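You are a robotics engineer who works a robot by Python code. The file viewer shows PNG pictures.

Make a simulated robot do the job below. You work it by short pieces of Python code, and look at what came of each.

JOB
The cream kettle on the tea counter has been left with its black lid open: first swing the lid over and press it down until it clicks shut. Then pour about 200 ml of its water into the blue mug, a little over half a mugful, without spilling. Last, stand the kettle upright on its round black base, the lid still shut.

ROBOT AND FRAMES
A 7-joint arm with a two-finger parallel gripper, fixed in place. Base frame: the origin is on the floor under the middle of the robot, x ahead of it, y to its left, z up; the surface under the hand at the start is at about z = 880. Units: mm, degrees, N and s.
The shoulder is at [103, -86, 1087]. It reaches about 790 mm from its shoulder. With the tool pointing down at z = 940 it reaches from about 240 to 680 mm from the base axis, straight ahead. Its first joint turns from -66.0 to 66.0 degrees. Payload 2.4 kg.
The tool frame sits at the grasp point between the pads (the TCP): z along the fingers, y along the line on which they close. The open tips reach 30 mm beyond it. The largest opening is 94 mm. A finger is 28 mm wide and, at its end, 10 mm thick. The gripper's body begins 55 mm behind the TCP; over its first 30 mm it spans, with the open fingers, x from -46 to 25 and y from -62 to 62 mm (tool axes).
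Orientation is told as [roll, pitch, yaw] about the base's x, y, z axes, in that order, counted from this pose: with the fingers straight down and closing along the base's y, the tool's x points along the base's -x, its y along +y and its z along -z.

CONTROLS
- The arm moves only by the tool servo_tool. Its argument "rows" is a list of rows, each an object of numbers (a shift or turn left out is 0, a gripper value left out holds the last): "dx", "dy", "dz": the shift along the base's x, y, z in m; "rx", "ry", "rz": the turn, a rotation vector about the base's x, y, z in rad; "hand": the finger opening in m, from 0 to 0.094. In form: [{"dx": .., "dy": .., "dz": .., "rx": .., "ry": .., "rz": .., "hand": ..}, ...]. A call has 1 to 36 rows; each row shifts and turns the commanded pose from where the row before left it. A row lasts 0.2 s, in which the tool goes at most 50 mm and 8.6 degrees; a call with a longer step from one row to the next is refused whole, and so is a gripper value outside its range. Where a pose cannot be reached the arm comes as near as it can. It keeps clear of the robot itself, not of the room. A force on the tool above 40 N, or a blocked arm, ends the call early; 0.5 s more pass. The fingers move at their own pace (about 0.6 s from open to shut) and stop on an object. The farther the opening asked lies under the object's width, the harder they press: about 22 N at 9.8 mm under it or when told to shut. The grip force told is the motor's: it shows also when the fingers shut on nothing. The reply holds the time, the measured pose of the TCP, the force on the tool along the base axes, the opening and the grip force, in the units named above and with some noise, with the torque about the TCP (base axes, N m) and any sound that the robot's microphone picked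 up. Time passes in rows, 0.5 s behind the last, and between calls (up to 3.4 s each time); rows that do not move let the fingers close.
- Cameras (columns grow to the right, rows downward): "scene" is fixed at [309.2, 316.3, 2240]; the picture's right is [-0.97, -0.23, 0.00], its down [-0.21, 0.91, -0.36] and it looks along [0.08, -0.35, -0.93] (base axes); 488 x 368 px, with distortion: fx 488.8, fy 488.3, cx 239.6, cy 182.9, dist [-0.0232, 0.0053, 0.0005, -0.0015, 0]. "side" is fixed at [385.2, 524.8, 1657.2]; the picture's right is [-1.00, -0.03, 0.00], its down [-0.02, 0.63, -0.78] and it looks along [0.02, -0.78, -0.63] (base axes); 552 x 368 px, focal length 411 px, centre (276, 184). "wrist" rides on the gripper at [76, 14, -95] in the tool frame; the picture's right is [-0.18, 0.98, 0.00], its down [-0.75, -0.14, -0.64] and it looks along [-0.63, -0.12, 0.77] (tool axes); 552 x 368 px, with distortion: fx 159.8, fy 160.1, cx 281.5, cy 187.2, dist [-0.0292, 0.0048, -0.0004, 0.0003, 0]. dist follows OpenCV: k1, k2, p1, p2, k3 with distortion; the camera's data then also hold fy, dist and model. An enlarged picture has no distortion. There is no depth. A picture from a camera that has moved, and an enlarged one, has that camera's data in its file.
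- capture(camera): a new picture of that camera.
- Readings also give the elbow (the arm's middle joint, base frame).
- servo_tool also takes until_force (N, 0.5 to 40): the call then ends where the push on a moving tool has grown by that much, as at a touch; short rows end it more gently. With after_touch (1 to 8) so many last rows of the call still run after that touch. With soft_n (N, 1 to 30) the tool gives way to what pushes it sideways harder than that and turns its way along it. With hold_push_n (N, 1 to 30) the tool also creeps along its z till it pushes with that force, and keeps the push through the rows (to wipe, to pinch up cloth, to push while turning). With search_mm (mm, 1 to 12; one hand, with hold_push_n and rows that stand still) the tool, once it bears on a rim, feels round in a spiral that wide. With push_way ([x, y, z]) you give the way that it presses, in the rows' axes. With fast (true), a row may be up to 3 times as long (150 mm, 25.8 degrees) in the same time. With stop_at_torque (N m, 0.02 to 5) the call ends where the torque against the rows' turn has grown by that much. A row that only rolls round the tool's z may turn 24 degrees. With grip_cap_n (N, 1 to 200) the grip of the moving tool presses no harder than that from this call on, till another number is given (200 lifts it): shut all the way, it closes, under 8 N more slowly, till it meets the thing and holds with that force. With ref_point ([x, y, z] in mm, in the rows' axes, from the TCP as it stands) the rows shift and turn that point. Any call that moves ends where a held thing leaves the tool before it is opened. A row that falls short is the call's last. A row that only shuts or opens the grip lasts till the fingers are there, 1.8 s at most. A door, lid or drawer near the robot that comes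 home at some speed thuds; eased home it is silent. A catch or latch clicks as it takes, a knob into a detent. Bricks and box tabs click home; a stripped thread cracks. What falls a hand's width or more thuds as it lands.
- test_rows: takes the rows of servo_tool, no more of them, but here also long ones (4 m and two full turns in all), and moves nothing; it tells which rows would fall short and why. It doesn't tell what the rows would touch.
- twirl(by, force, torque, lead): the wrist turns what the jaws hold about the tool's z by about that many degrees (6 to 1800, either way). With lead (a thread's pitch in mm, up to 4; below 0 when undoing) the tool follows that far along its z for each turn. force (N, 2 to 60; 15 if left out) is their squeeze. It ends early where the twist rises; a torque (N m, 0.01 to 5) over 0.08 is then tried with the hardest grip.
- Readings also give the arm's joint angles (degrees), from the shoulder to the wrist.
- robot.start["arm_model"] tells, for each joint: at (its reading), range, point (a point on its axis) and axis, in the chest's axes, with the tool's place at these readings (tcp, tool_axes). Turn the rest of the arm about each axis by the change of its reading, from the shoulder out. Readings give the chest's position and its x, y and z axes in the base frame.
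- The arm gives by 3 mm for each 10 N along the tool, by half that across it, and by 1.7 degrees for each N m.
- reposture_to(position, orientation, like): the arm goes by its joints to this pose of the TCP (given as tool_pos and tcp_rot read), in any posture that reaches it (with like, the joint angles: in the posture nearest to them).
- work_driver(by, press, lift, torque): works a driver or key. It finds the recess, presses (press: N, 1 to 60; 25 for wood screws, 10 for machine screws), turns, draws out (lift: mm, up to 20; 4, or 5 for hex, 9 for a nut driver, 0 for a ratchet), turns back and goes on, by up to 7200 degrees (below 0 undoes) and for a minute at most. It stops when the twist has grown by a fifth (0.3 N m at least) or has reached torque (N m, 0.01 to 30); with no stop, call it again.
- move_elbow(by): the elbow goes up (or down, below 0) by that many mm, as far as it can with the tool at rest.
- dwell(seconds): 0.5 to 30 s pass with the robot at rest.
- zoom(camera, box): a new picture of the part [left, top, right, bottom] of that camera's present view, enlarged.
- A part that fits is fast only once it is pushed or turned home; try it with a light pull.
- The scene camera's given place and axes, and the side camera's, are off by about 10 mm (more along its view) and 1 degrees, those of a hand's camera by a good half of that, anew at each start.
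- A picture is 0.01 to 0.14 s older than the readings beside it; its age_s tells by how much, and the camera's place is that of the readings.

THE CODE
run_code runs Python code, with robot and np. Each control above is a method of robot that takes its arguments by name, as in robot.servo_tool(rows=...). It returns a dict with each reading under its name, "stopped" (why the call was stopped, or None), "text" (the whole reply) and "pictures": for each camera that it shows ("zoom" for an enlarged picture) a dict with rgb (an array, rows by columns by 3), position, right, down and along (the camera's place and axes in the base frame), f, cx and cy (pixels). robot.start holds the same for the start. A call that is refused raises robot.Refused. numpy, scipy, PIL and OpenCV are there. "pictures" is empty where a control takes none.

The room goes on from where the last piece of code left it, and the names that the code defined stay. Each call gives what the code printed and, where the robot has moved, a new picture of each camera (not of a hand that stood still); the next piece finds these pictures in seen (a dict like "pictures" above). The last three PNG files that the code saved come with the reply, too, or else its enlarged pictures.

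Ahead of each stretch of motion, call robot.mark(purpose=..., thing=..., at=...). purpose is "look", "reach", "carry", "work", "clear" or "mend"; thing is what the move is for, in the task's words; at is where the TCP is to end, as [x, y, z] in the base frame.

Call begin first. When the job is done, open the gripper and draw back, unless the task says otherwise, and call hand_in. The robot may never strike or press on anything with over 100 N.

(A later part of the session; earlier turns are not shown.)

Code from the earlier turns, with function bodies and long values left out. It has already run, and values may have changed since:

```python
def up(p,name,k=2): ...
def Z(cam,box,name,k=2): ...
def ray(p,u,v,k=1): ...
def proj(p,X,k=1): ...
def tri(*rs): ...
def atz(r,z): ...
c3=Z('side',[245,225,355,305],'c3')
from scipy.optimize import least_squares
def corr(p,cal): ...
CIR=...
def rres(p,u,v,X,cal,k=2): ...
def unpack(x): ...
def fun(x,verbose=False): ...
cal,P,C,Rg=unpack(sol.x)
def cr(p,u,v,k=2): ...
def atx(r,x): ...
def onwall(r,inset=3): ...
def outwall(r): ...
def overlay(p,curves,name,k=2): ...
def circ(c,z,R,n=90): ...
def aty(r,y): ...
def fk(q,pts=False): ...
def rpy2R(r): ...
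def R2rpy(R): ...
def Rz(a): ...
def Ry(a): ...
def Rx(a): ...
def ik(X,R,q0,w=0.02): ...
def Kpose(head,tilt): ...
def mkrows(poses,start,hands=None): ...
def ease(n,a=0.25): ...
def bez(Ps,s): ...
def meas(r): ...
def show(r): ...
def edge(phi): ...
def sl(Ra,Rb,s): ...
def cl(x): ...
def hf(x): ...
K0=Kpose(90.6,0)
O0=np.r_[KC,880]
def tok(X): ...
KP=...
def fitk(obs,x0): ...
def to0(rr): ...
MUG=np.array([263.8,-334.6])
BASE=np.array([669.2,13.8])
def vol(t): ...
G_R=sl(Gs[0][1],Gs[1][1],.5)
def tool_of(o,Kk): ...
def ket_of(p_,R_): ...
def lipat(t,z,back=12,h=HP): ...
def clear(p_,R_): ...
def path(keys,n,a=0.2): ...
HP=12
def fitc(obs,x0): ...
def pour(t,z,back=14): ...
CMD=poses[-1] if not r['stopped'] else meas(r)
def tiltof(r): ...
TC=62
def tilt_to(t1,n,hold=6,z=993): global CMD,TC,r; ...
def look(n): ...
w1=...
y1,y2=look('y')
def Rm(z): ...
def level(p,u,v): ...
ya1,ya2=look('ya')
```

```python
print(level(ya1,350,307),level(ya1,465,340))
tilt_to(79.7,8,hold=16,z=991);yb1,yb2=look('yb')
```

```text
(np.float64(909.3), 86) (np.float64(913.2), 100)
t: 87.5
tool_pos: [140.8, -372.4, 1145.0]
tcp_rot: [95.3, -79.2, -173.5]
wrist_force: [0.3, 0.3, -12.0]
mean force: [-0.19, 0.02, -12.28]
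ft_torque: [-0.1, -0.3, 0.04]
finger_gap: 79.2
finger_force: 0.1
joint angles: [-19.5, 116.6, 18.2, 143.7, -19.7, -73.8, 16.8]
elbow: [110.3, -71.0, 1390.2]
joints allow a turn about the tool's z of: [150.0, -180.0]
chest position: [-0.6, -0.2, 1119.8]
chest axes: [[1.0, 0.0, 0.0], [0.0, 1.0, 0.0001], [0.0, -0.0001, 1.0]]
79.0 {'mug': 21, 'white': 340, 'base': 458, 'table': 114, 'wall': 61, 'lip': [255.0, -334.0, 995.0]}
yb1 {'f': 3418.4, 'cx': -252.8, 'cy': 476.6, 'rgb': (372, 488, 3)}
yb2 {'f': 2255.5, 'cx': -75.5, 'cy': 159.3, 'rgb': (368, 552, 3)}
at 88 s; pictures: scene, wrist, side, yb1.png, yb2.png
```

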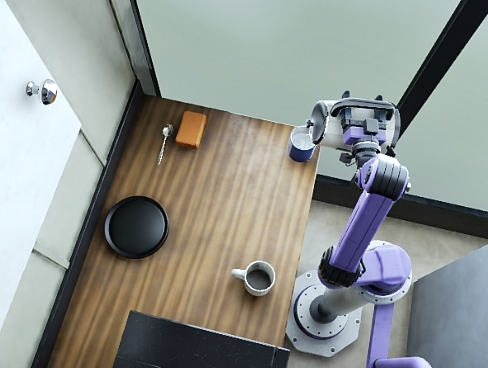

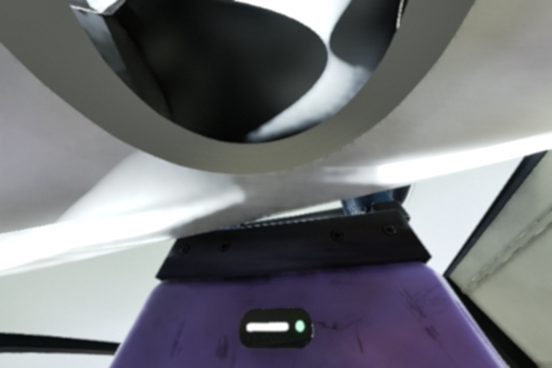

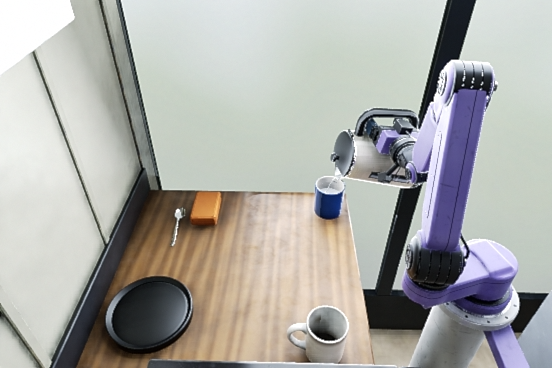

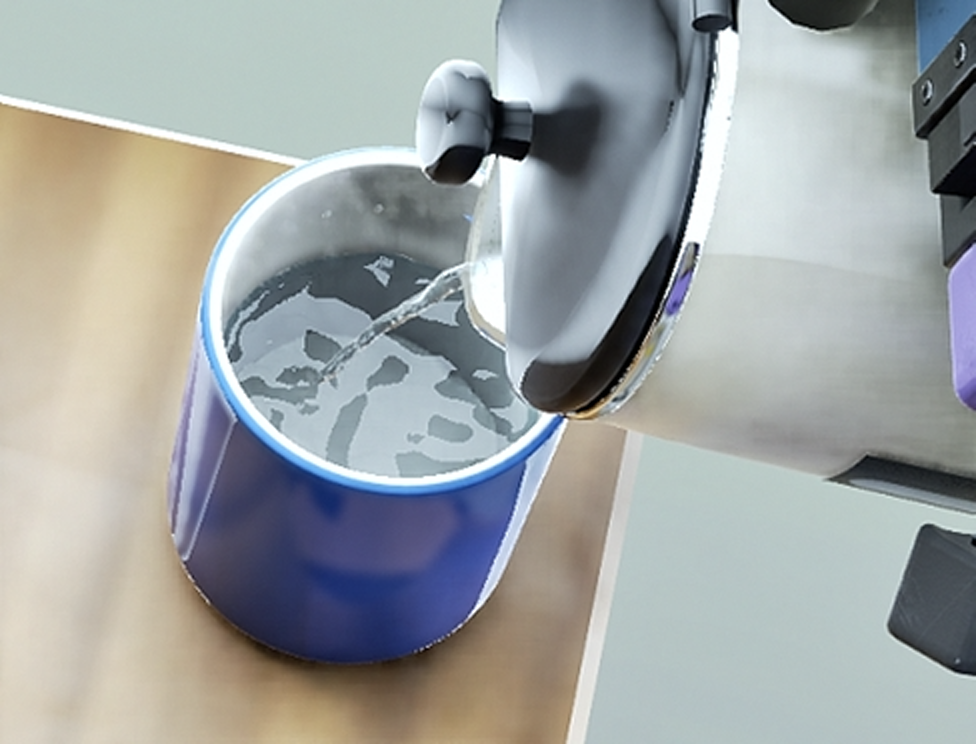

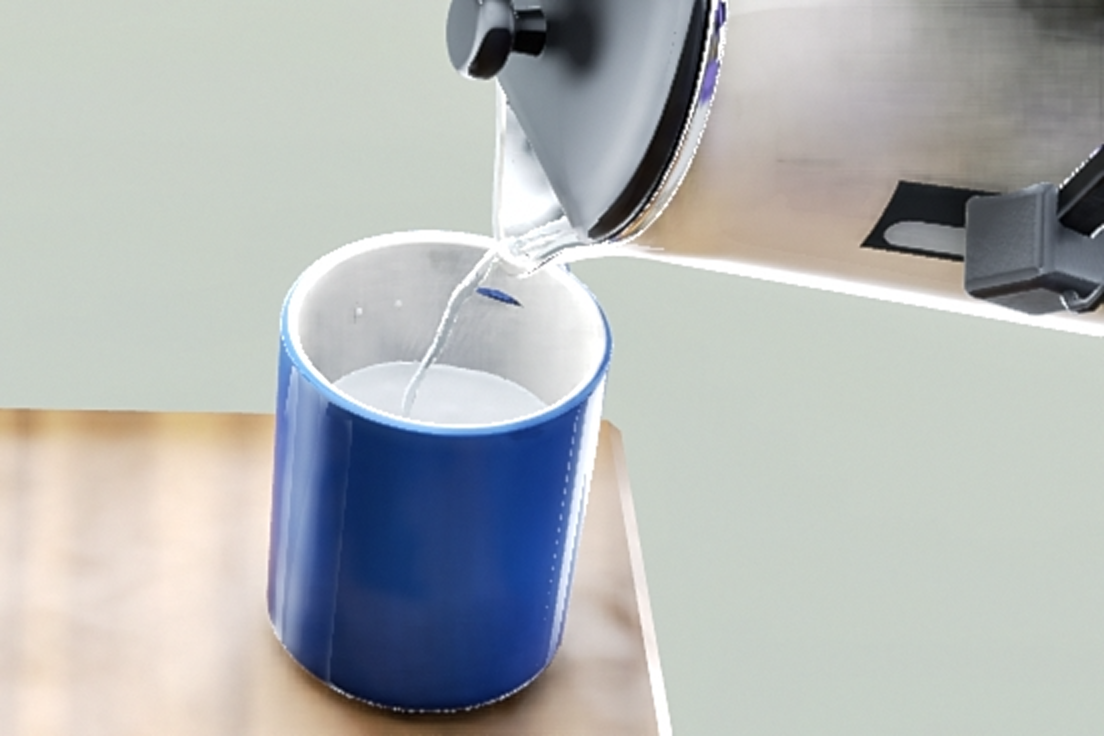

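```python
print(level(yb1,360,254),level(yb1,280,272),level(yb2,410,362),level(yb2,500,376))
yc1,yc2=look('yc')
rr=robot.dwell(seconds=1.5);show(rr)
```

```text
(np.float64(933.6), 176) (np.float64(935.2), 182) (np.float64(935.4), 183) (np.float64(936.1), 185)
yc1 {'f': 3418.4, 'cx': -252.8, 'cy': 476.6, 'rgb': (372, 488, 3)}
yc2 {'f': 2255.5, 'cx': -75.5, 'cy': 159.3, 'rgb': (368, 552, 3)}
t: 93.6
tool_pos: [140.8, -372.4, 1145.0]
tcp_rot: [95.3, -79.2, -173.5]
wrist_force: [-0.1, 0.9, -11.3]
mean force: [0.38, 0.02, -11.81]
ft_torque: [-0.15, -0.33, 0.04]
finger_gap: 79.2
finger_force: 0.0
joint angles: [-19.5, 116.6, 18.1, 143.7, -19.7, -73.8, 16.8]
elbow: [110.3, -71.0, 1390.2]
chest position: [-0.6, -0.2, 1119.8]
chest axes: [[1.0, 0.0, 0.0], [0.0, 1.0, 0.0001], [0.0, -0.0001, 1.0]]
at 94 s; pictures: scene, wrist, side, yc1.png, yc2.png
```

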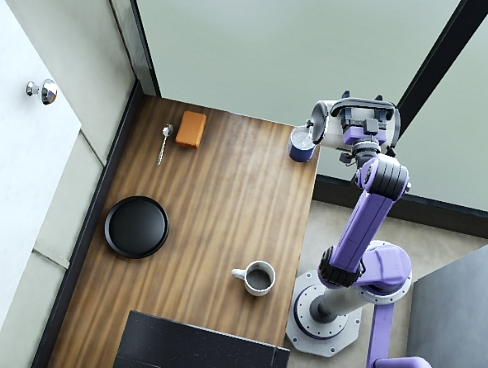

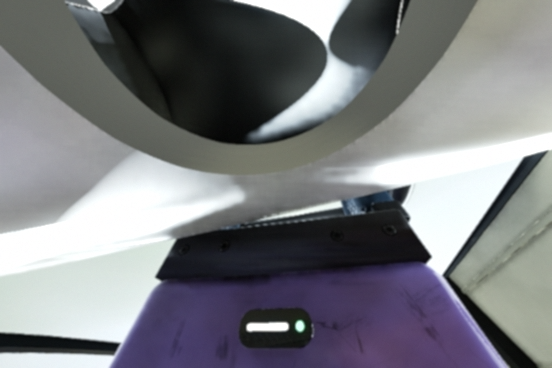

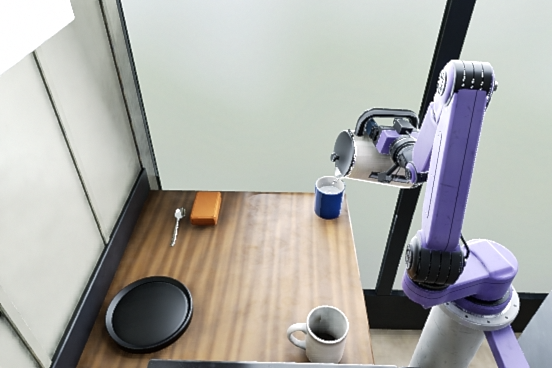

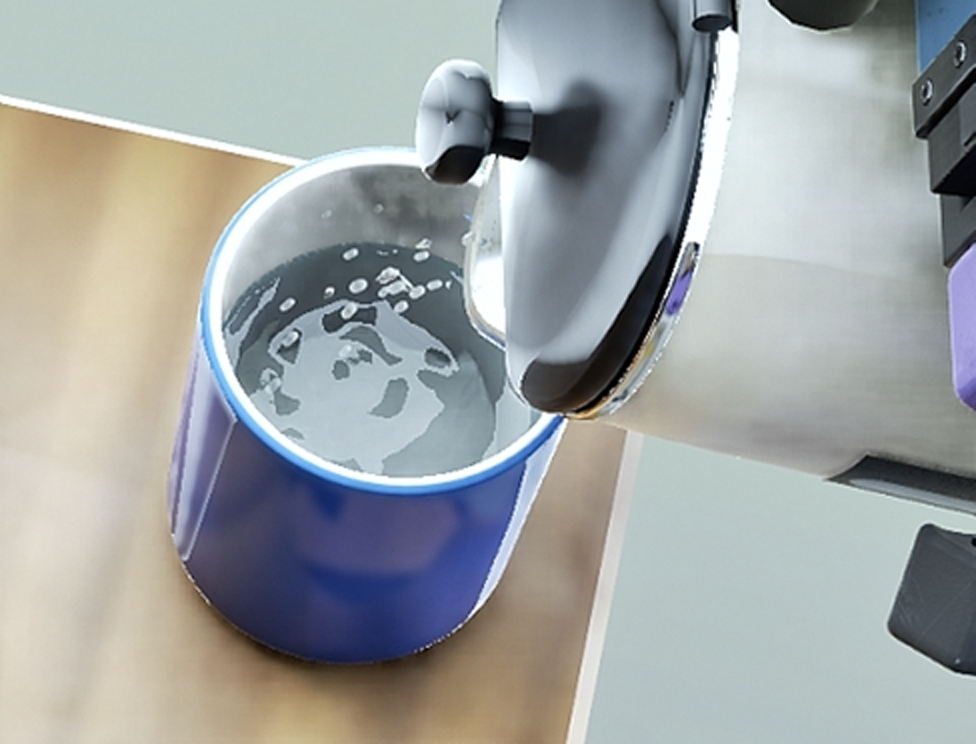

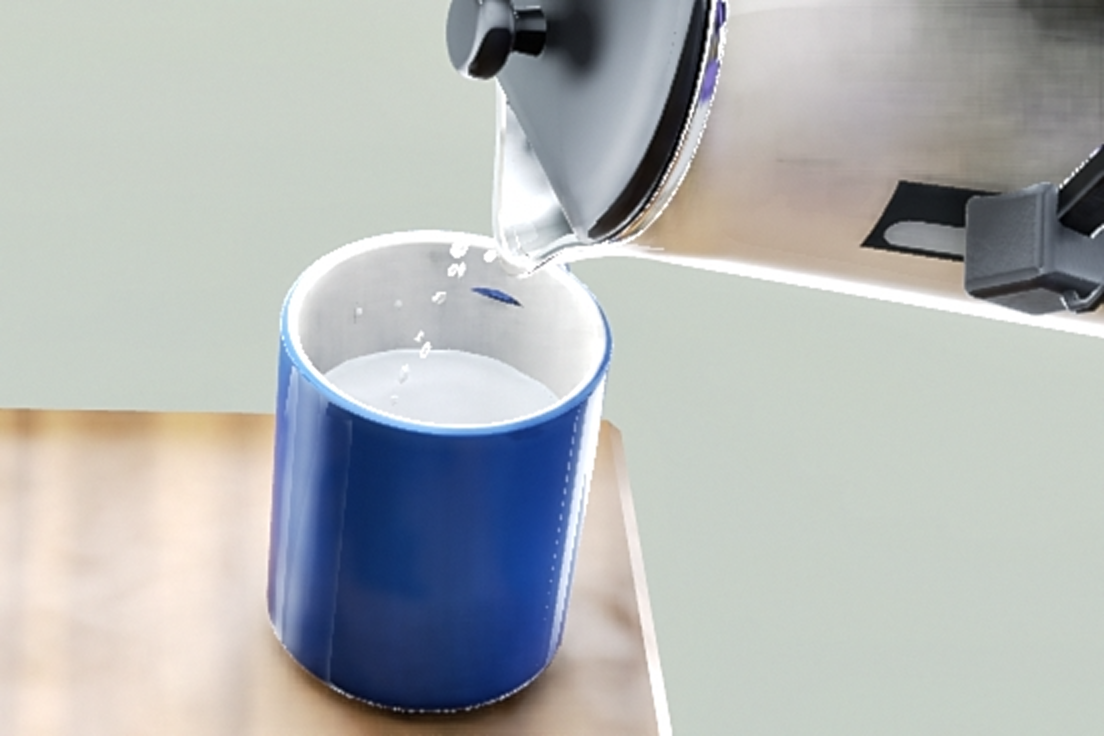

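```python
poses=[pour(TC+(48-TC)*s,991+(1010-991)*s**1.5,14+2*s) for s in ease(11,0.25)]
robot.mark(purpose='work',thing='pour water into the blue mug',at=poses[-1][0].tolist())
poses+=[poses[-1]]*3
r=robot.servo_tool(rows=mkrows(poses,CMD));show(r);CMD=poses[-1] if not r['stopped'] else meas(r);TC=48
print(tiltof(r),clear(*meas(r)))
yd1,yd2=look('yd')
t1=Z('scene',[275,95,395,195],'t1');t1['cam']='scene'
```

```text
t: 96.6
tool_pos: [76.5, -386.7, 1079.1]
tcp_rot: [91.7, -48.8, -169.6]
wrist_force: [0.4, 0.0, -12.6]
mean force: [-0.14, -0.34, -11.73]
ft_torque: [-0.23, 0.2, -0.01]
finger_gap: 79.2
finger_force: 0.0
joint angles: [-13.1, 126.1, 35.5, 139.3, -34.7, -86.8, 44.2]
elbow: [54.5, -144.6, 1343.7]
joints allow a turn about the tool's z of: [130.0, -210.0]
chest position: [-0.6, -0.2, 1119.8]
chest axes: [[1.0, 0.0, 0.0], [0.0, 1.0, 0.0001], [0.0, -0.0001, 1.0]]
48.6 {'mug': 27, 'white': 354, 'base': 469, 'table': 72, 'wall': 59, 'lip': [248.0, -335.0, 1010.0]}
yd1 {'f': 3418.4, 'cx': -252.8, 'cy': 476.6, 'rgb': (372, 488, 3)}
yd2 {'f': 2255.5, 'cx': -75.5, 'cy': 159.3, 'rgb': (368, 552, 3)}
t1 {'f': 1812.0, 'cx': -111.2, 'cy': 327.5, 'rgb': (372, 488, 3)}
at 97 s; pictures: scene, wrist, side, yd1.png, yd2.png, t1.png
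```

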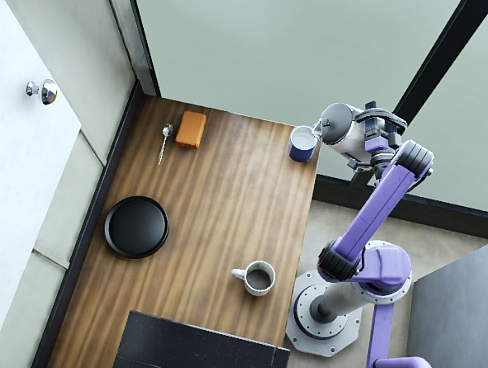

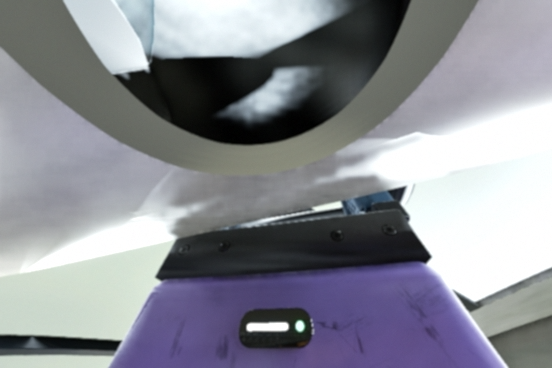

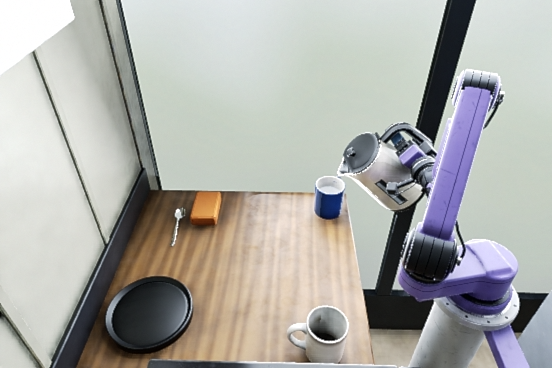

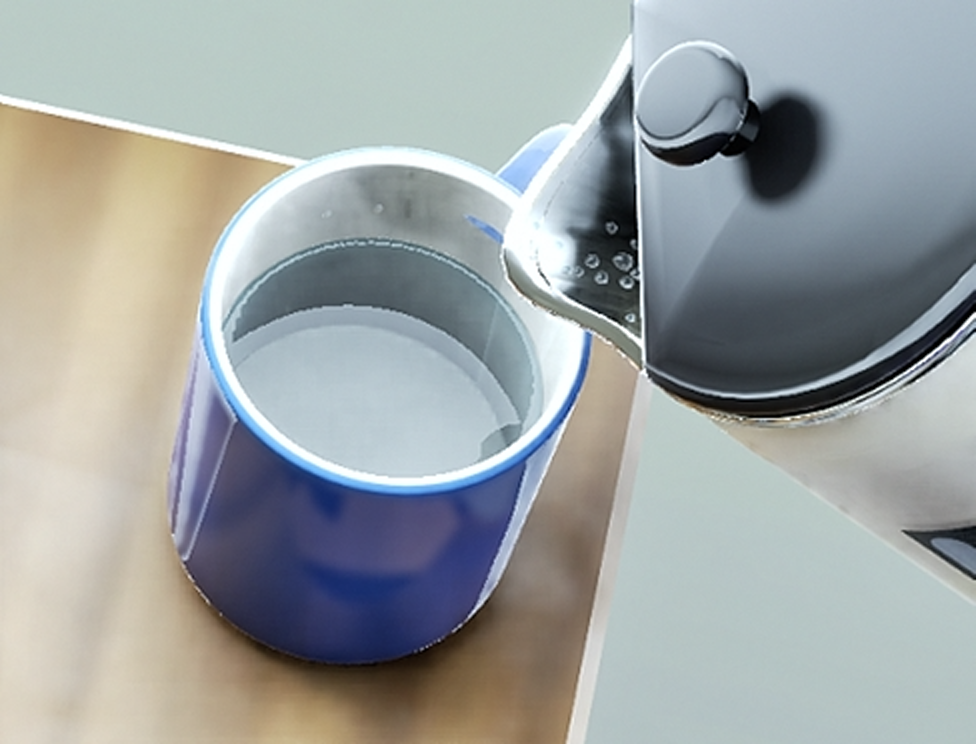

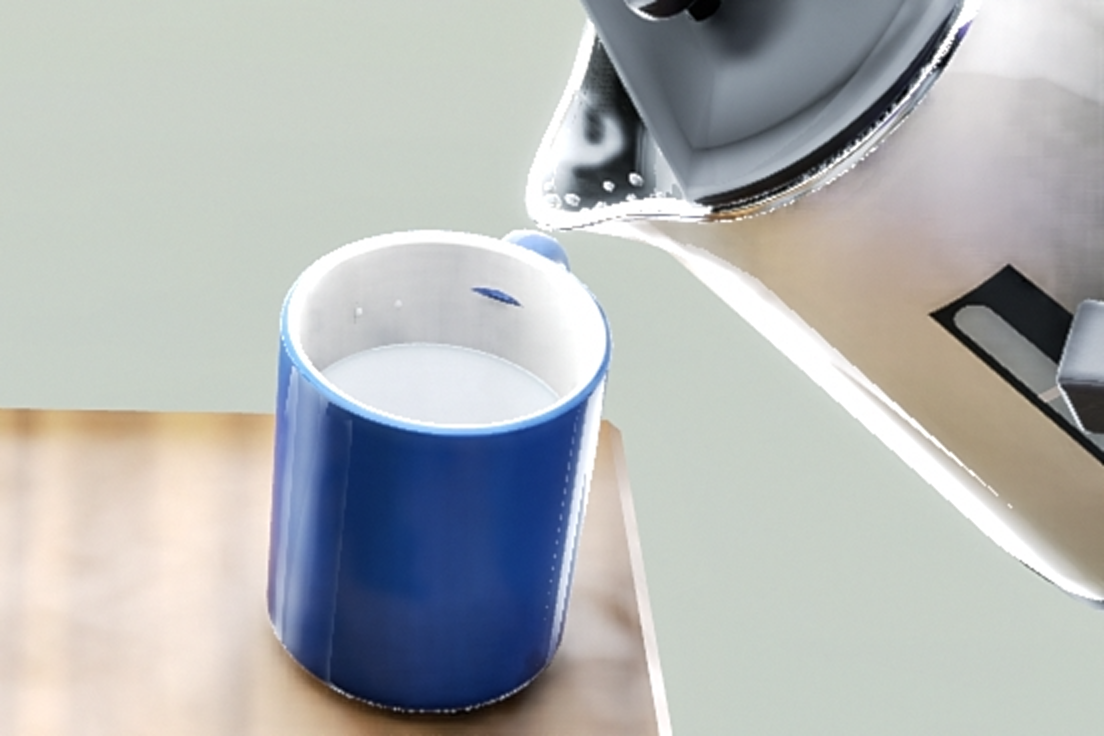

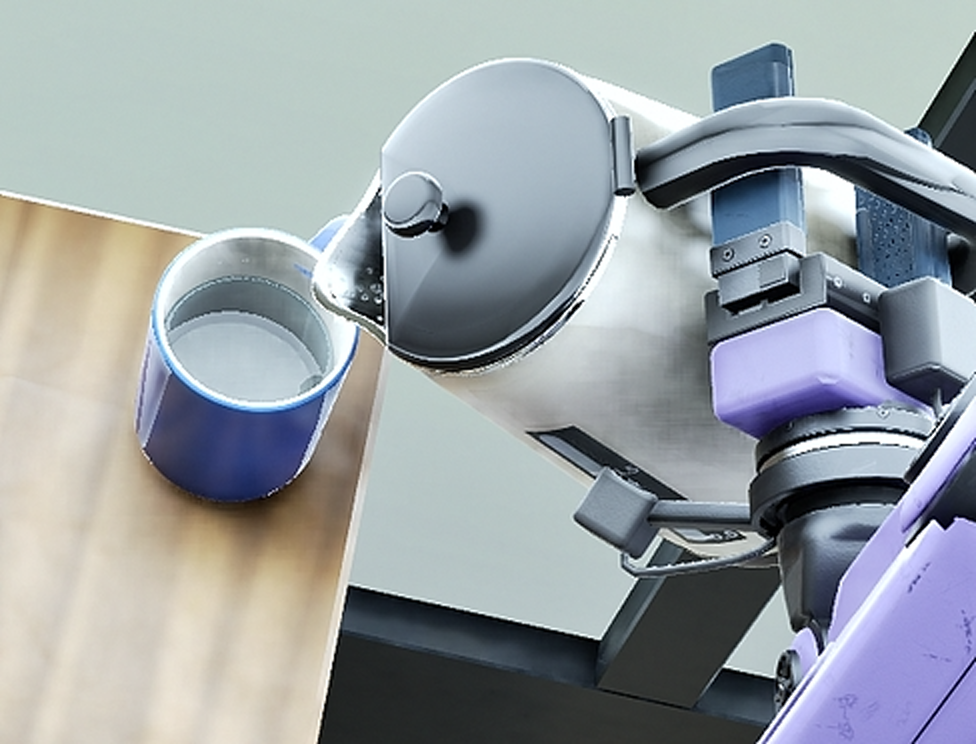

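```python
print(level(yd1,365,240),level(yd1,470,270),level(yd2,415,344))
HB=80;Kb=Kpose(HB,0);pb,_=tool_of(np.r_[BASE,925],Kb);print(pb)
keys=np.array([[*CMD[0],HP,48],[96,-383,1172,14,33],[180,-352,1190,28,15],[340,-268,1155,53,2],[560,-138,1078,75,-1.2],[*pb,HB,-1.4]])
poses=path(keys,36,0.18)
cs=[clear(*p_) for p_ in poses];print({k:min(c[k] for c in cs) for k in ('mug','white','wall','base','table')},[c['mug'] for c in cs])
rows=mkrows(poses,CMD)
if min(c['mug'] for c in cs)>24 and min(c['base'] for c in cs)>15:
  tt=robot.test_rows(rows=rows)['text'];print(tt)
  if tt.startswith('every'):
    robot.mark(purpose='carry',thing='cream kettle to its round black base',at=(pb-[0,0,29]).tolist())
    r=robot.servo_tool(rows=rows);show(r);CMD=poses[-1] if not r['stopped'] else meas(r)
    print(ket_of(*meas(r))[0])
    B1=Z('scene',[70,170,190,275],'B1');B1['cam']='scene'
    B2=Z('side',[60,200,220,360],'B2');B2['cam']='side'
```

```text
(np.float64(939.9), 200) (np.float64(940.4), 202) (np.float64(941.2), 205)
[ 667.52696765  -77.65209869 1032.64168682]
{'mug': 30, 'white': 150, 'wall': 61, 'base': 21, 'table': 45} [30, 36, 44, 52, 59, 59, 50, 37, 49, 63, 74, 85, 90, 92, 90, 87, 91, 101, 115, 131, 142, 157, 174, 193, 213, 235, 255, 274, 295, 316, 335, 350, 362, 371, 376, 378]
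every row is in reach
t: 106.9
tool_pos: [668.0, -77.3, 1030.7]
tcp_rot: [90.4, -0.3, -101.1]
wrist_force: [-1.1, -0.4, -12.5]
ft_torque: [-0.83, -0.02, 0.0]
finger_gap: 79.2
finger_force: 0.0
joint angles: [-46.3, 66.0, 57.1, 95.8, -9.5, -63.6, 94.2]
elbow: [336.3, 11.3, 1256.7]
joints allow a turn about the tool's z of: [70.0, -270.0]
chest position: [-0.4, -0.1, 1119.8]
chest axes: [[1.0, 0.0, -0.0002], [0.0, 1.0, 0.0], [0.0002, 0.0, 1.0]]
[670.47133266  13.86495215 922.8303465 ]
B1 {'f': 1728.0, 'cx': 631.8, 'cy': 45.9, 'rgb': (372, 488, 3)}
B2 {'f': 944.5, 'cx': 588.8, 'cy': -36.8, 'rgb': (368, 552, 3)}
at 107 s; pictures: scene, wrist, side, B1.png, B2.png
```

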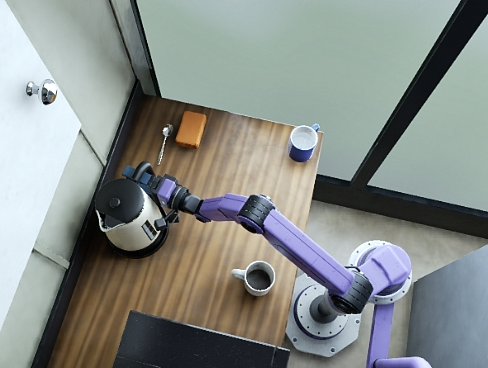

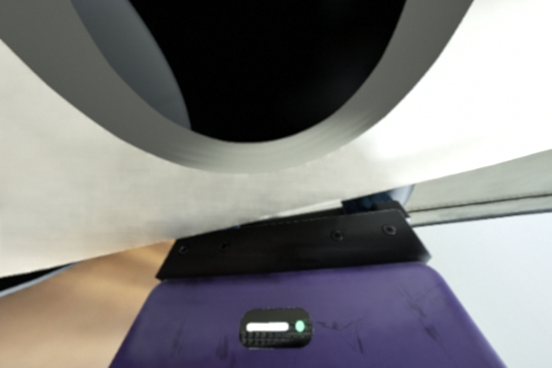

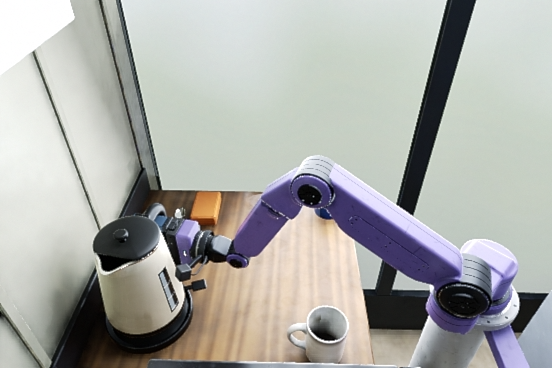

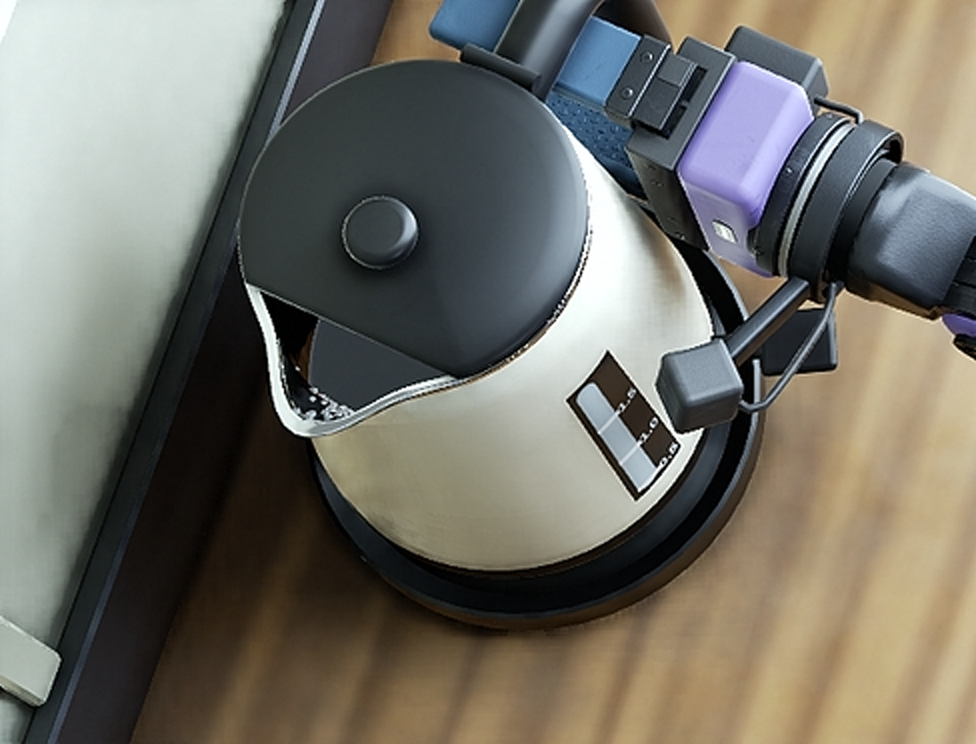

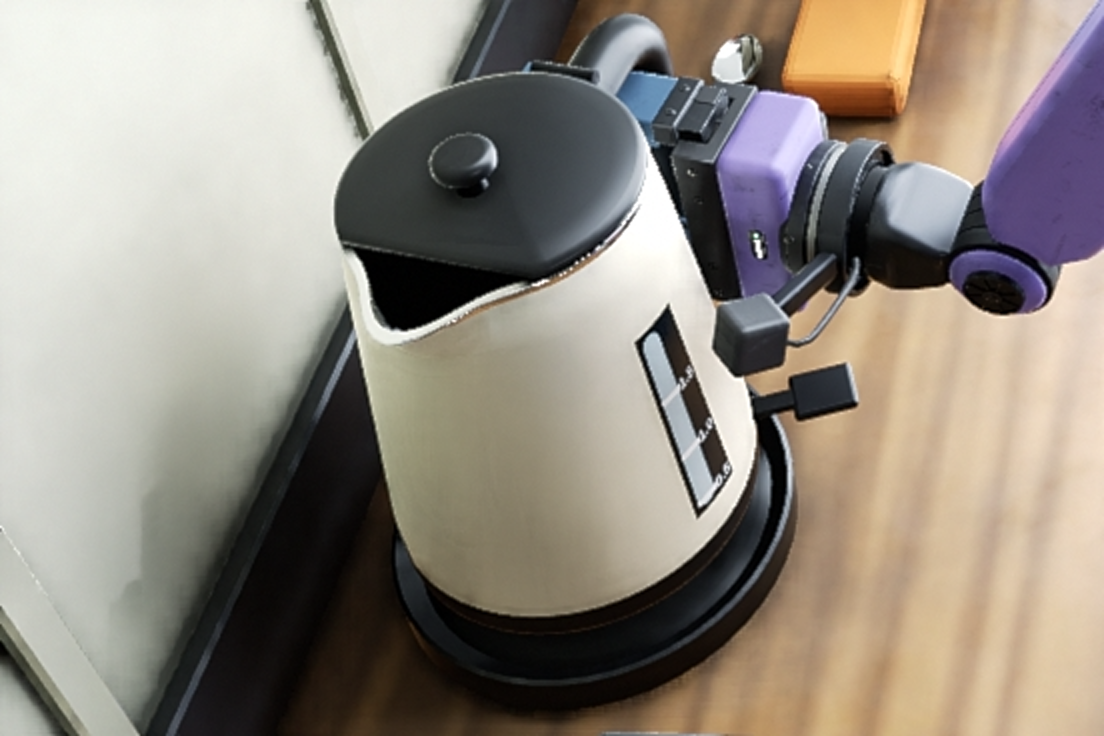

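```python
def fitk2(obs,ring,x0):
    def f(x):
        K=Rz(x[3])@Ry(x[4])@Rx(x[5]);res=[rres(p,u,v,x[:3]+K@KP[n],cal) for n,p,u,v in obs]
        for (O_,K_,rg_) in ((x[:3],K,ring),(O0,K0,CIR['kbot']+[(c3,[(153,370),(757,375)])])):
            for p,l in rg_:
                for u,v in l:
                    o,d=cr(p,u,v);X=atz((K_.T@(o-O_),K_.T@d),x[6]);res.append([np.hypot(*X[:2])-x[7]])
        return np.concatenate(res)
    s=least_squares(f,x0);print('pose',s.x.round(1),'res',s.fun.round(1));return s.x
xk=fitk2([('spoutm',B1,304,433),('spoutm',B2,386,341),('knob',B1,379,232),('knob',B2,463,160),('p1m',B2,849,362),('p2m',B2,858,400),('p2m',B1,836,368)],
 [(B1,[(325,470),(400,545),(500,571),(600,546),(680,480)]),(B2,[(420,575),(470,606),(545,616),(630,597),(705,545),(750,475)])],[670,14,923,80,0,0,14,78])
print(C['baseo'],C['basei'])
for p,l in CIR['basei']+CIR['baseo'][:2]:
    z=897 if (p,l) in [] else None
for nm,z in (('basei',896.5),('baseo',904)):
  for p,l in CIR[nm][:2]:
    s=least_squares(lambda x:[np.hypot(*(atz(cr(p,u,v),z)[:2]-x[:2]))-x[2] for u,v in l],[669,14,80]);print(nm,p['cam'],s.x.round(1))
```

```text
pose [669.8  14.4 924.7  79.8   0.1  -0.6  15.8  79.3] res [-0.8 -0.5  0.7 -0.5  0.4  1.  -0.7 -0.1 -0.9 -0.  -0.6  1.1 -0.  -0.8
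  0.8 -0.4 -0.5 -0.7  0.   1.1  0.3 -0.2  0.5 -0.1 -0.2  0.1 -0.2 -0.3
  0.9 -0.4  0.7 -0.9  0.2  0.5 -0.3 -0.8]
[668.48357528  14.46093343 903.75584096  89.85115391] [669.41806999  13.53978341 897.09126281  79.11124641]
basei scene [669.8  13.5  79.2]
basei side [669.4  13.1  79.1]
baseo scene [668.8  13.8  90.1]
baseo side [668.6  14.6  90.1]
at 107 s; pictures: none, as the robot has not moved
```

```python
dz=np.cumsum([3,5,5,5,4,3,2,2,2,2,2,2,2])
poses=[(CMD[0]+[-0.5*min(1,d/10),-0.6*min(1,d/10),-d],sl(CMD[1],Kpose(HB,-1.0)@G_R,min(1,d/25))) for d in dz]
r=robot.servo_tool(rows=mkrows(poses,CMD),until_force=10);show(r)
print(ket_of(*meas(r))[0],tiltof(r))
B1=Z('scene',[70,170,190,275],'B1');B1['cam']='scene'
B2=Z('side',[60,200,220,360],'B2');B2['cam']='side'
```

```text
t: 112.3
tool_pos: [667.8, -78.7, 1005.4]
tcp_rot: [90.1, -0.3, -101.0]
wrist_force: [-0.4, 0.0, -1.5]
ft_torque: [-0.35, -0.14, 0.0]
finger_gap: 79.1
finger_force: 0.1
joint angles: [-45.4, 65.1, 60.8, 94.5, -9.5, -65.5, 93.6]
elbow: [343.9, 3.7, 1240.4]
joints allow a turn about the tool's z of: [80.0, -270.0]
chest position: [-0.6, -0.1, 1119.8]
chest axes: [[1.0, 0.0, 0.0], [0.0, 1.0, 0.0], [0.0, 0.0, 1.0]]
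stopped in row 12: the force on the tool changed by as much as was asked; the commanded pose now lies on the row's line, as far along as the tool got
[669.56050355  12.57679895 897.61101757] 0.1
B1 {'f': 1728.0, 'cx': 631.8, 'cy': 45.9, 'rgb': (372, 488, 3)}
B2 {'f': 944.5, 'cx': 588.8, 'cy': -36.8, 'rgb': (368, 552, 3)}
at 113 s; pictures: scene, wrist, side, B1.png, B2.png
```

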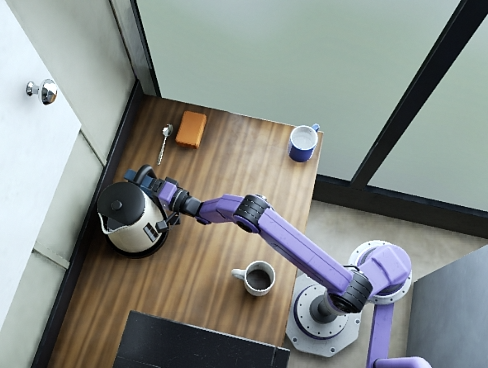

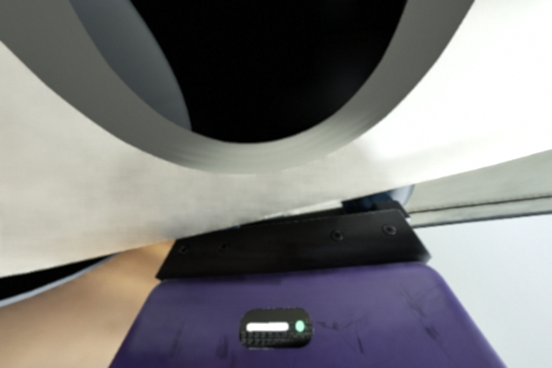

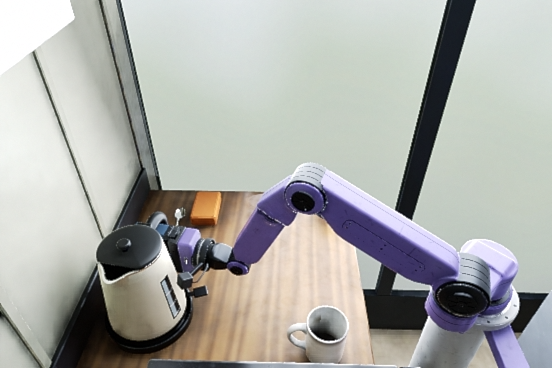

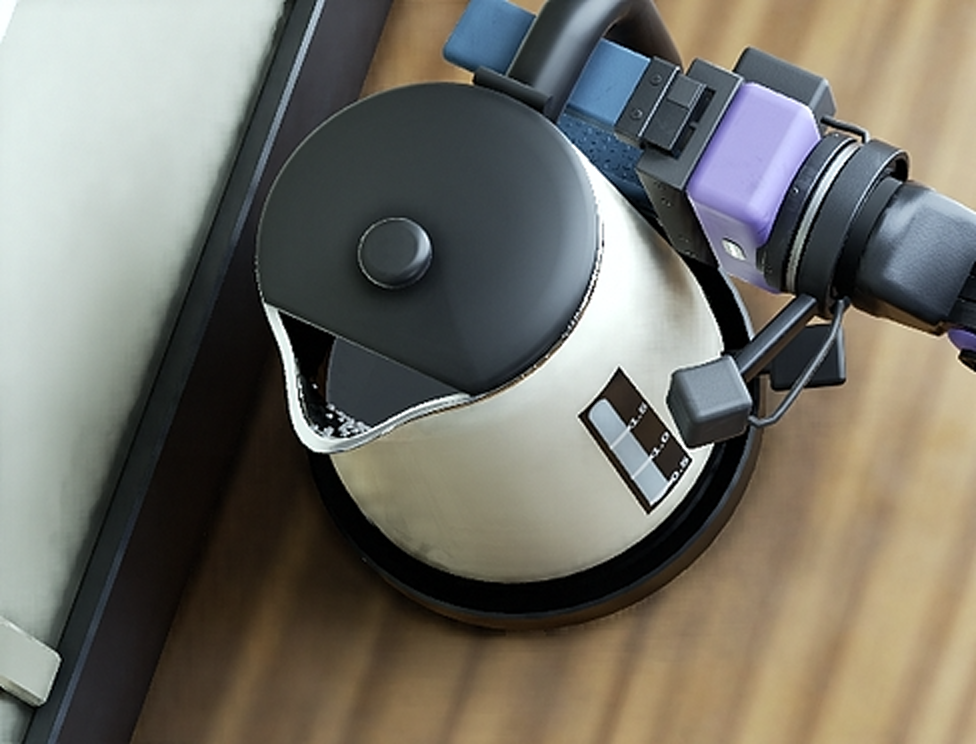

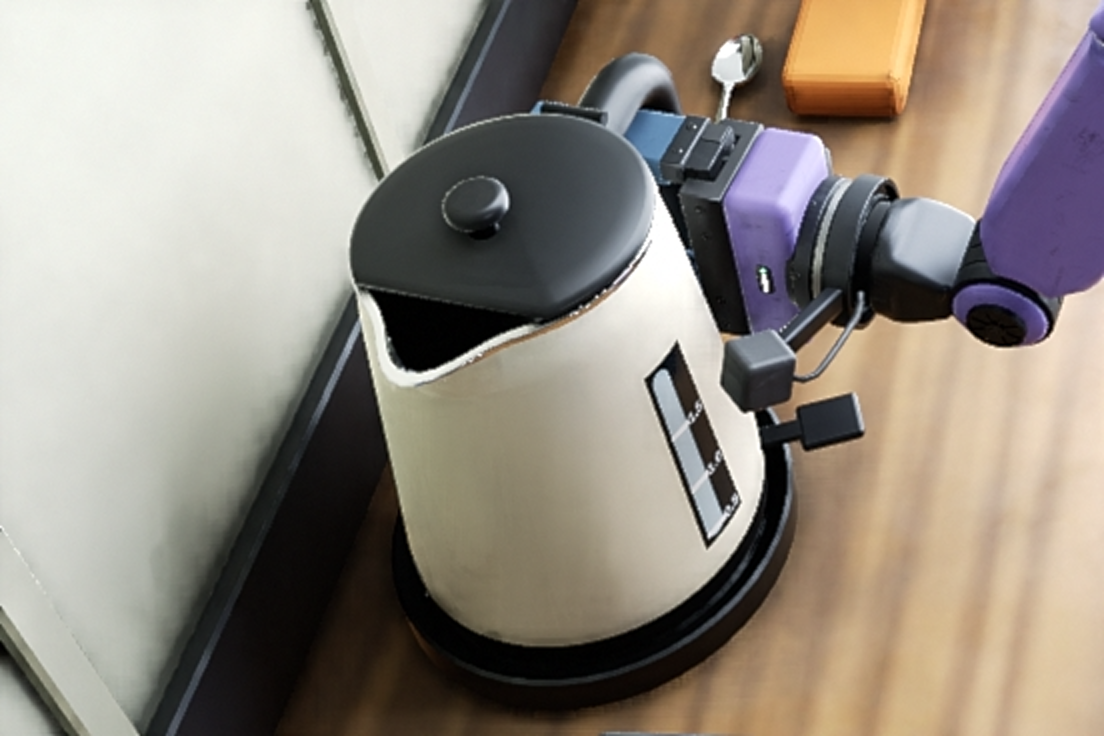

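```python
p_,R_=meas(r)
out=p_-85*R_[:,2]-3*R_[:,0]
robot.mark(purpose='clear',thing='cream kettle',at=(out-45*R_[:,2]+[0,-10,45]).tolist())
r=robot.servo_tool(rows=[{'hand':0.048},{},{}]);show(r)
if r['finger_gap']<55 and np.linalg.norm(r['mean force'])<2.5:
    CMD=meas(r);p_,R_=CMD
    poses=[(p_-d*R_[:,2]-min(3,d*0.4)*R_[:,0],R_) for d in np.cumsum([3]+[5]*13)]
    r=robot.servo_tool(rows=mkrows(poses,CMD),until_force=4);show(r);CMD=meas(r)
B1=Z('scene',[70,160,200,275],'B1');B1['cam']='scene'
B2=Z('side',[60,200,220,360],'B2');B2['cam']='side'
```

```text
t: 114.5
tool_pos: [667.7, -77.1, 1005.2]
tcp_rot: [90.2, 0.7, -100.7]
wrist_force: [0.2, 0.2, 0.0]
mean force: [0.2, -0.24, 0.08]
ft_torque: [0.03, -0.01, -0.02]
finger_gap: 47.7
finger_force: 0.0
joint angles: [-45.3, 65.1, 60.9, 94.6, -10.1, -66.1, 95.0]
elbow: [347.3, 4.9, 1238.1]
joints allow a turn about the tool's z of: [80.0, -270.0]
chest position: [-0.6, -0.1, 1119.8]
chest axes: [[1.0, 0.0, 0.0], [0.0, 1.0, 0.0], [0.0, 0.0, 1.0]]
t: 117.8
tool_pos: [600.4, -69.1, 1006.5]
tcp_rot: [90.2, 0.7, -100.6]
wrist_force: [-0.4, -0.9, 0.1]
ft_torque: [0.01, 0.01, 0.02]
finger_gap: 47.7
finger_force: 0.0
joint angles: [-49.4, 72.3, 56.2, 110.2, -12.6, -76.9, 93.8]
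elbow: [322.7, 1.2, 1258.9]
joints allow a turn about the tool's z of: [80.0, -260.0]
chest position: [-0.6, -0.1, 1119.8]
chest axes: [[1.0, 0.0, 0.0], [0.0, 1.0, 0.0], [0.0, 0.0, 1.0]]
B1 {'f': 1577.9, 'cx': 582.0, 'cy': 74.2, 'rgb': (372, 488, 3)}
B2 {'f': 944.5, 'cx': 588.8, 'cy': -36.8, 'rgb': (368, 552, 3)}
at 118 s; pictures: scene, wrist, side, B1.png, B2.png
```

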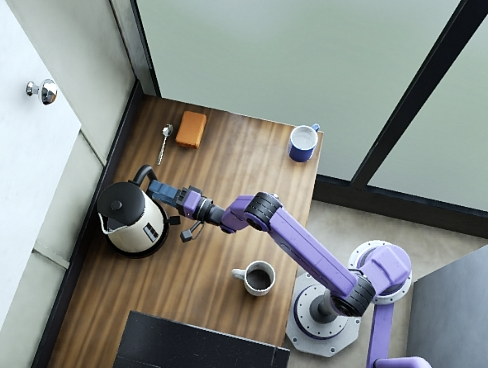

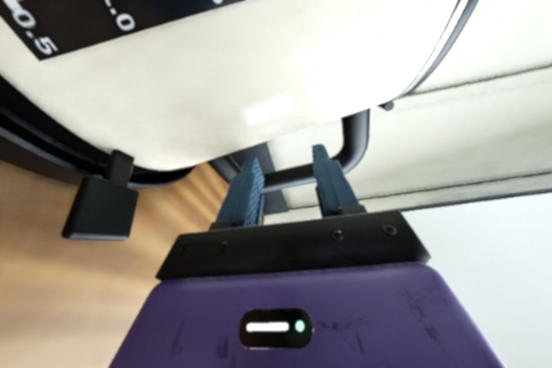

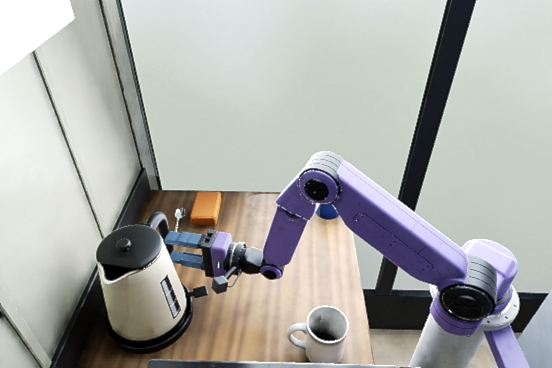

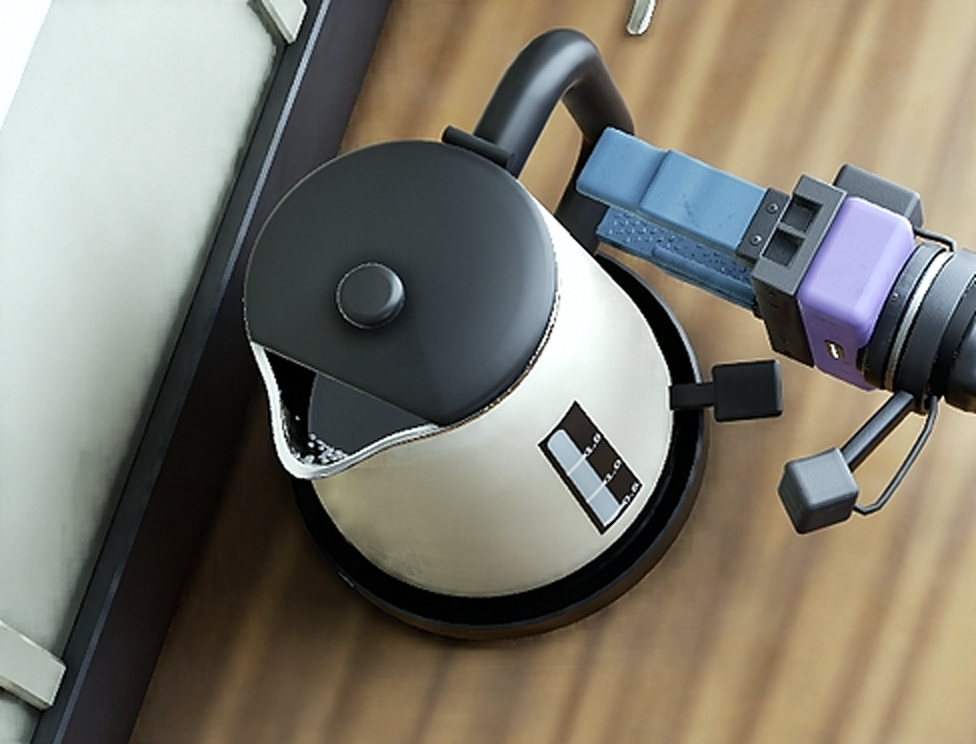

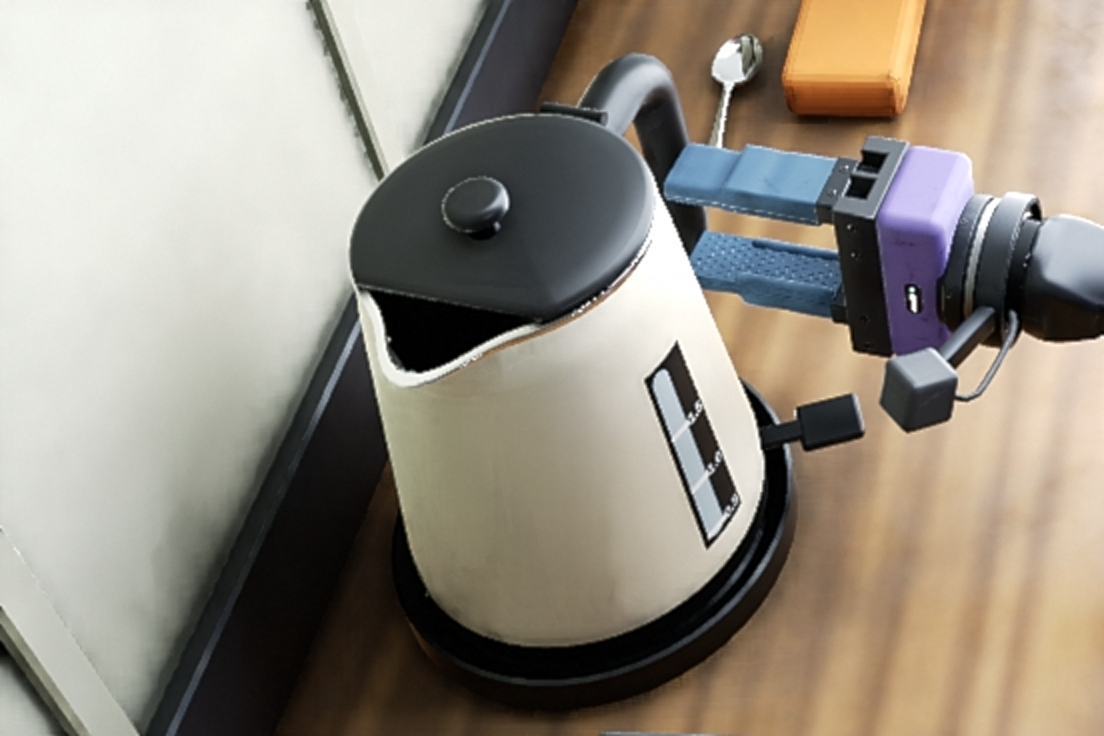

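```python
xk=fitk2([('spoutm',B1,303,474),('spoutm',B2,403,383),('knob',B1,370,296),('knob',B2,476,204),('p1m',B2,855,392),('p2m',B2,864,431),('p2m',B1,780,411),('p1m',B1,777,360)],
 [(B1,[(330,515),(400,578),(490,597),(580,570),(650,495),(672,420),(650,330)]),(B2,[(430,598),(480,634),(555,646),(640,627),(715,575),(760,500)])],[670,14,900,80,0,0,14,78])
W=Z('wrist',[0,70,240,250],'W')
```

```text
pose [669.8  13.5 899.5  80.1   0.2  -0.4  14.9  78.8] res [-0.5 -0.   0.6 -0.6  0.3  0.6 -0.6 -0.2 -1.3  0.1 -0.9  0.6 -0.1  0.3
 -0.6 -0.4  0.1 -0.7 -0.1  0.2 -0.9 -1.  -1.5  1.   0.1 -0.4  0.2  0.1
  0.2 -0.1 -0.2 -0.3  1.2 -0.1  1.  -0.6  0.6  1.   0.2 -0.2]
W {'f': 317.2, 'cx': 588.2, 'cy': 241.6, 'rgb': (372, 552, 3)}
at 118 s; pictures: W.png
```

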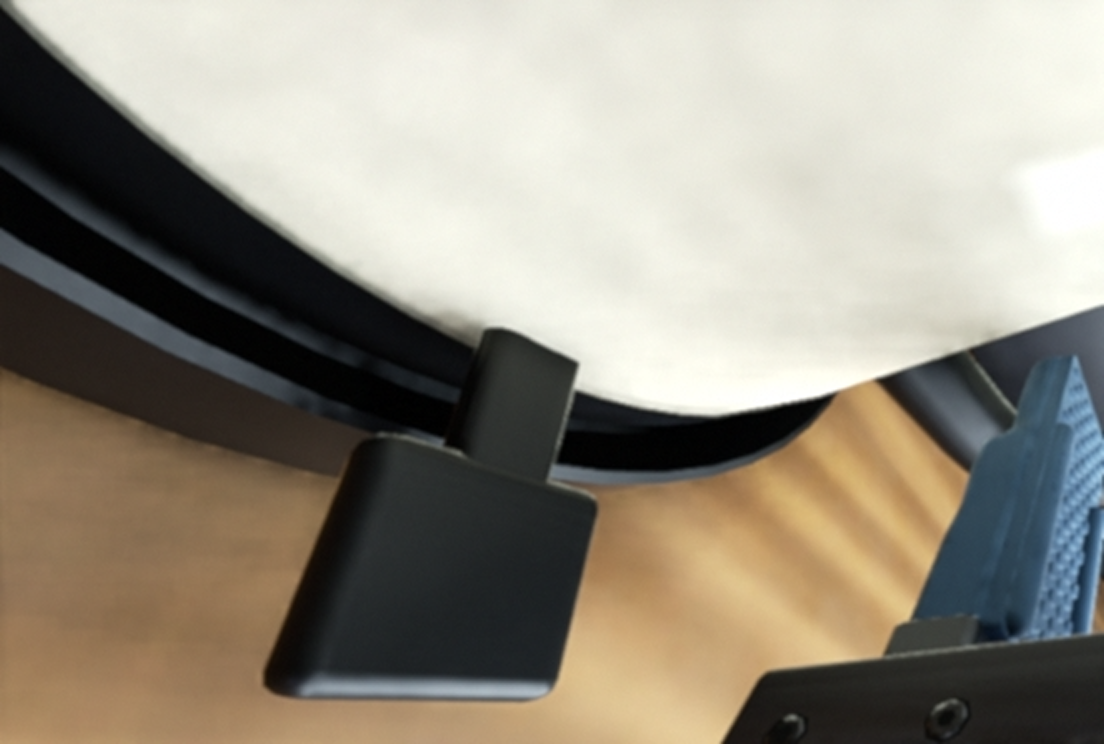

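```python
p_,R_=CMD;end=p_-80*R_[:,2]+[0,-10,50]
robot.mark(purpose='clear',thing='cream kettle',at=end.tolist())
poses=[(bez([p_,p_-50*R_[:,2],end],s),R_) for s in ease(6,0.3)]
r=robot.servo_tool(rows=mkrows(poses,CMD,[None,None,0.094,None,None,None]));show(r)
E1=Z('scene',[265,105,345,185],'E1');E1['cam']='scene'
E2=Z('scene',[80,80,400,320],'E2')
E3=Z('side',[60,160,400,368],'E3')
```

```text
t: 119.4
tool_pos: [521.9, -63.9, 1054.6]
tcp_rot: [90.0, 0.8, -100.8]
wrist_force: [0.0, -0.3, -0.7]
ft_torque: [-0.03, 0.01, -0.01]
finger_gap: 93.6
finger_force: 0.1
joint angles: [-52.1, 80.7, 42.4, 129.8, -17.9, -82.5, 93.2]
elbow: [270.8, 1.3, 1317.6]
joints allow a turn about the tool's z of: [80.0, -260.0]
chest position: [-0.6, -0.1, 1119.8]
chest axes: [[1.0, 0.0, 0.0], [0.0, 1.0, 0.0], [0.0, 0.0, 1.0]]
E1 {'f': 2268.3, 'cx': -60.3, 'cy': 362.7, 'rgb': (372, 488, 3)}
E2 {'f': 742.5, 'cx': 242.9, 'cy': 160.0, 'rgb': (372, 488, 3)}
E3 {'f': 666.7, 'cx': 350.7, 'cy': 69.3, 'rgb': (368, 552, 3)}
at 119 s; pictures: scene, wrist, side, E1.png, E2.png, E3.png
```

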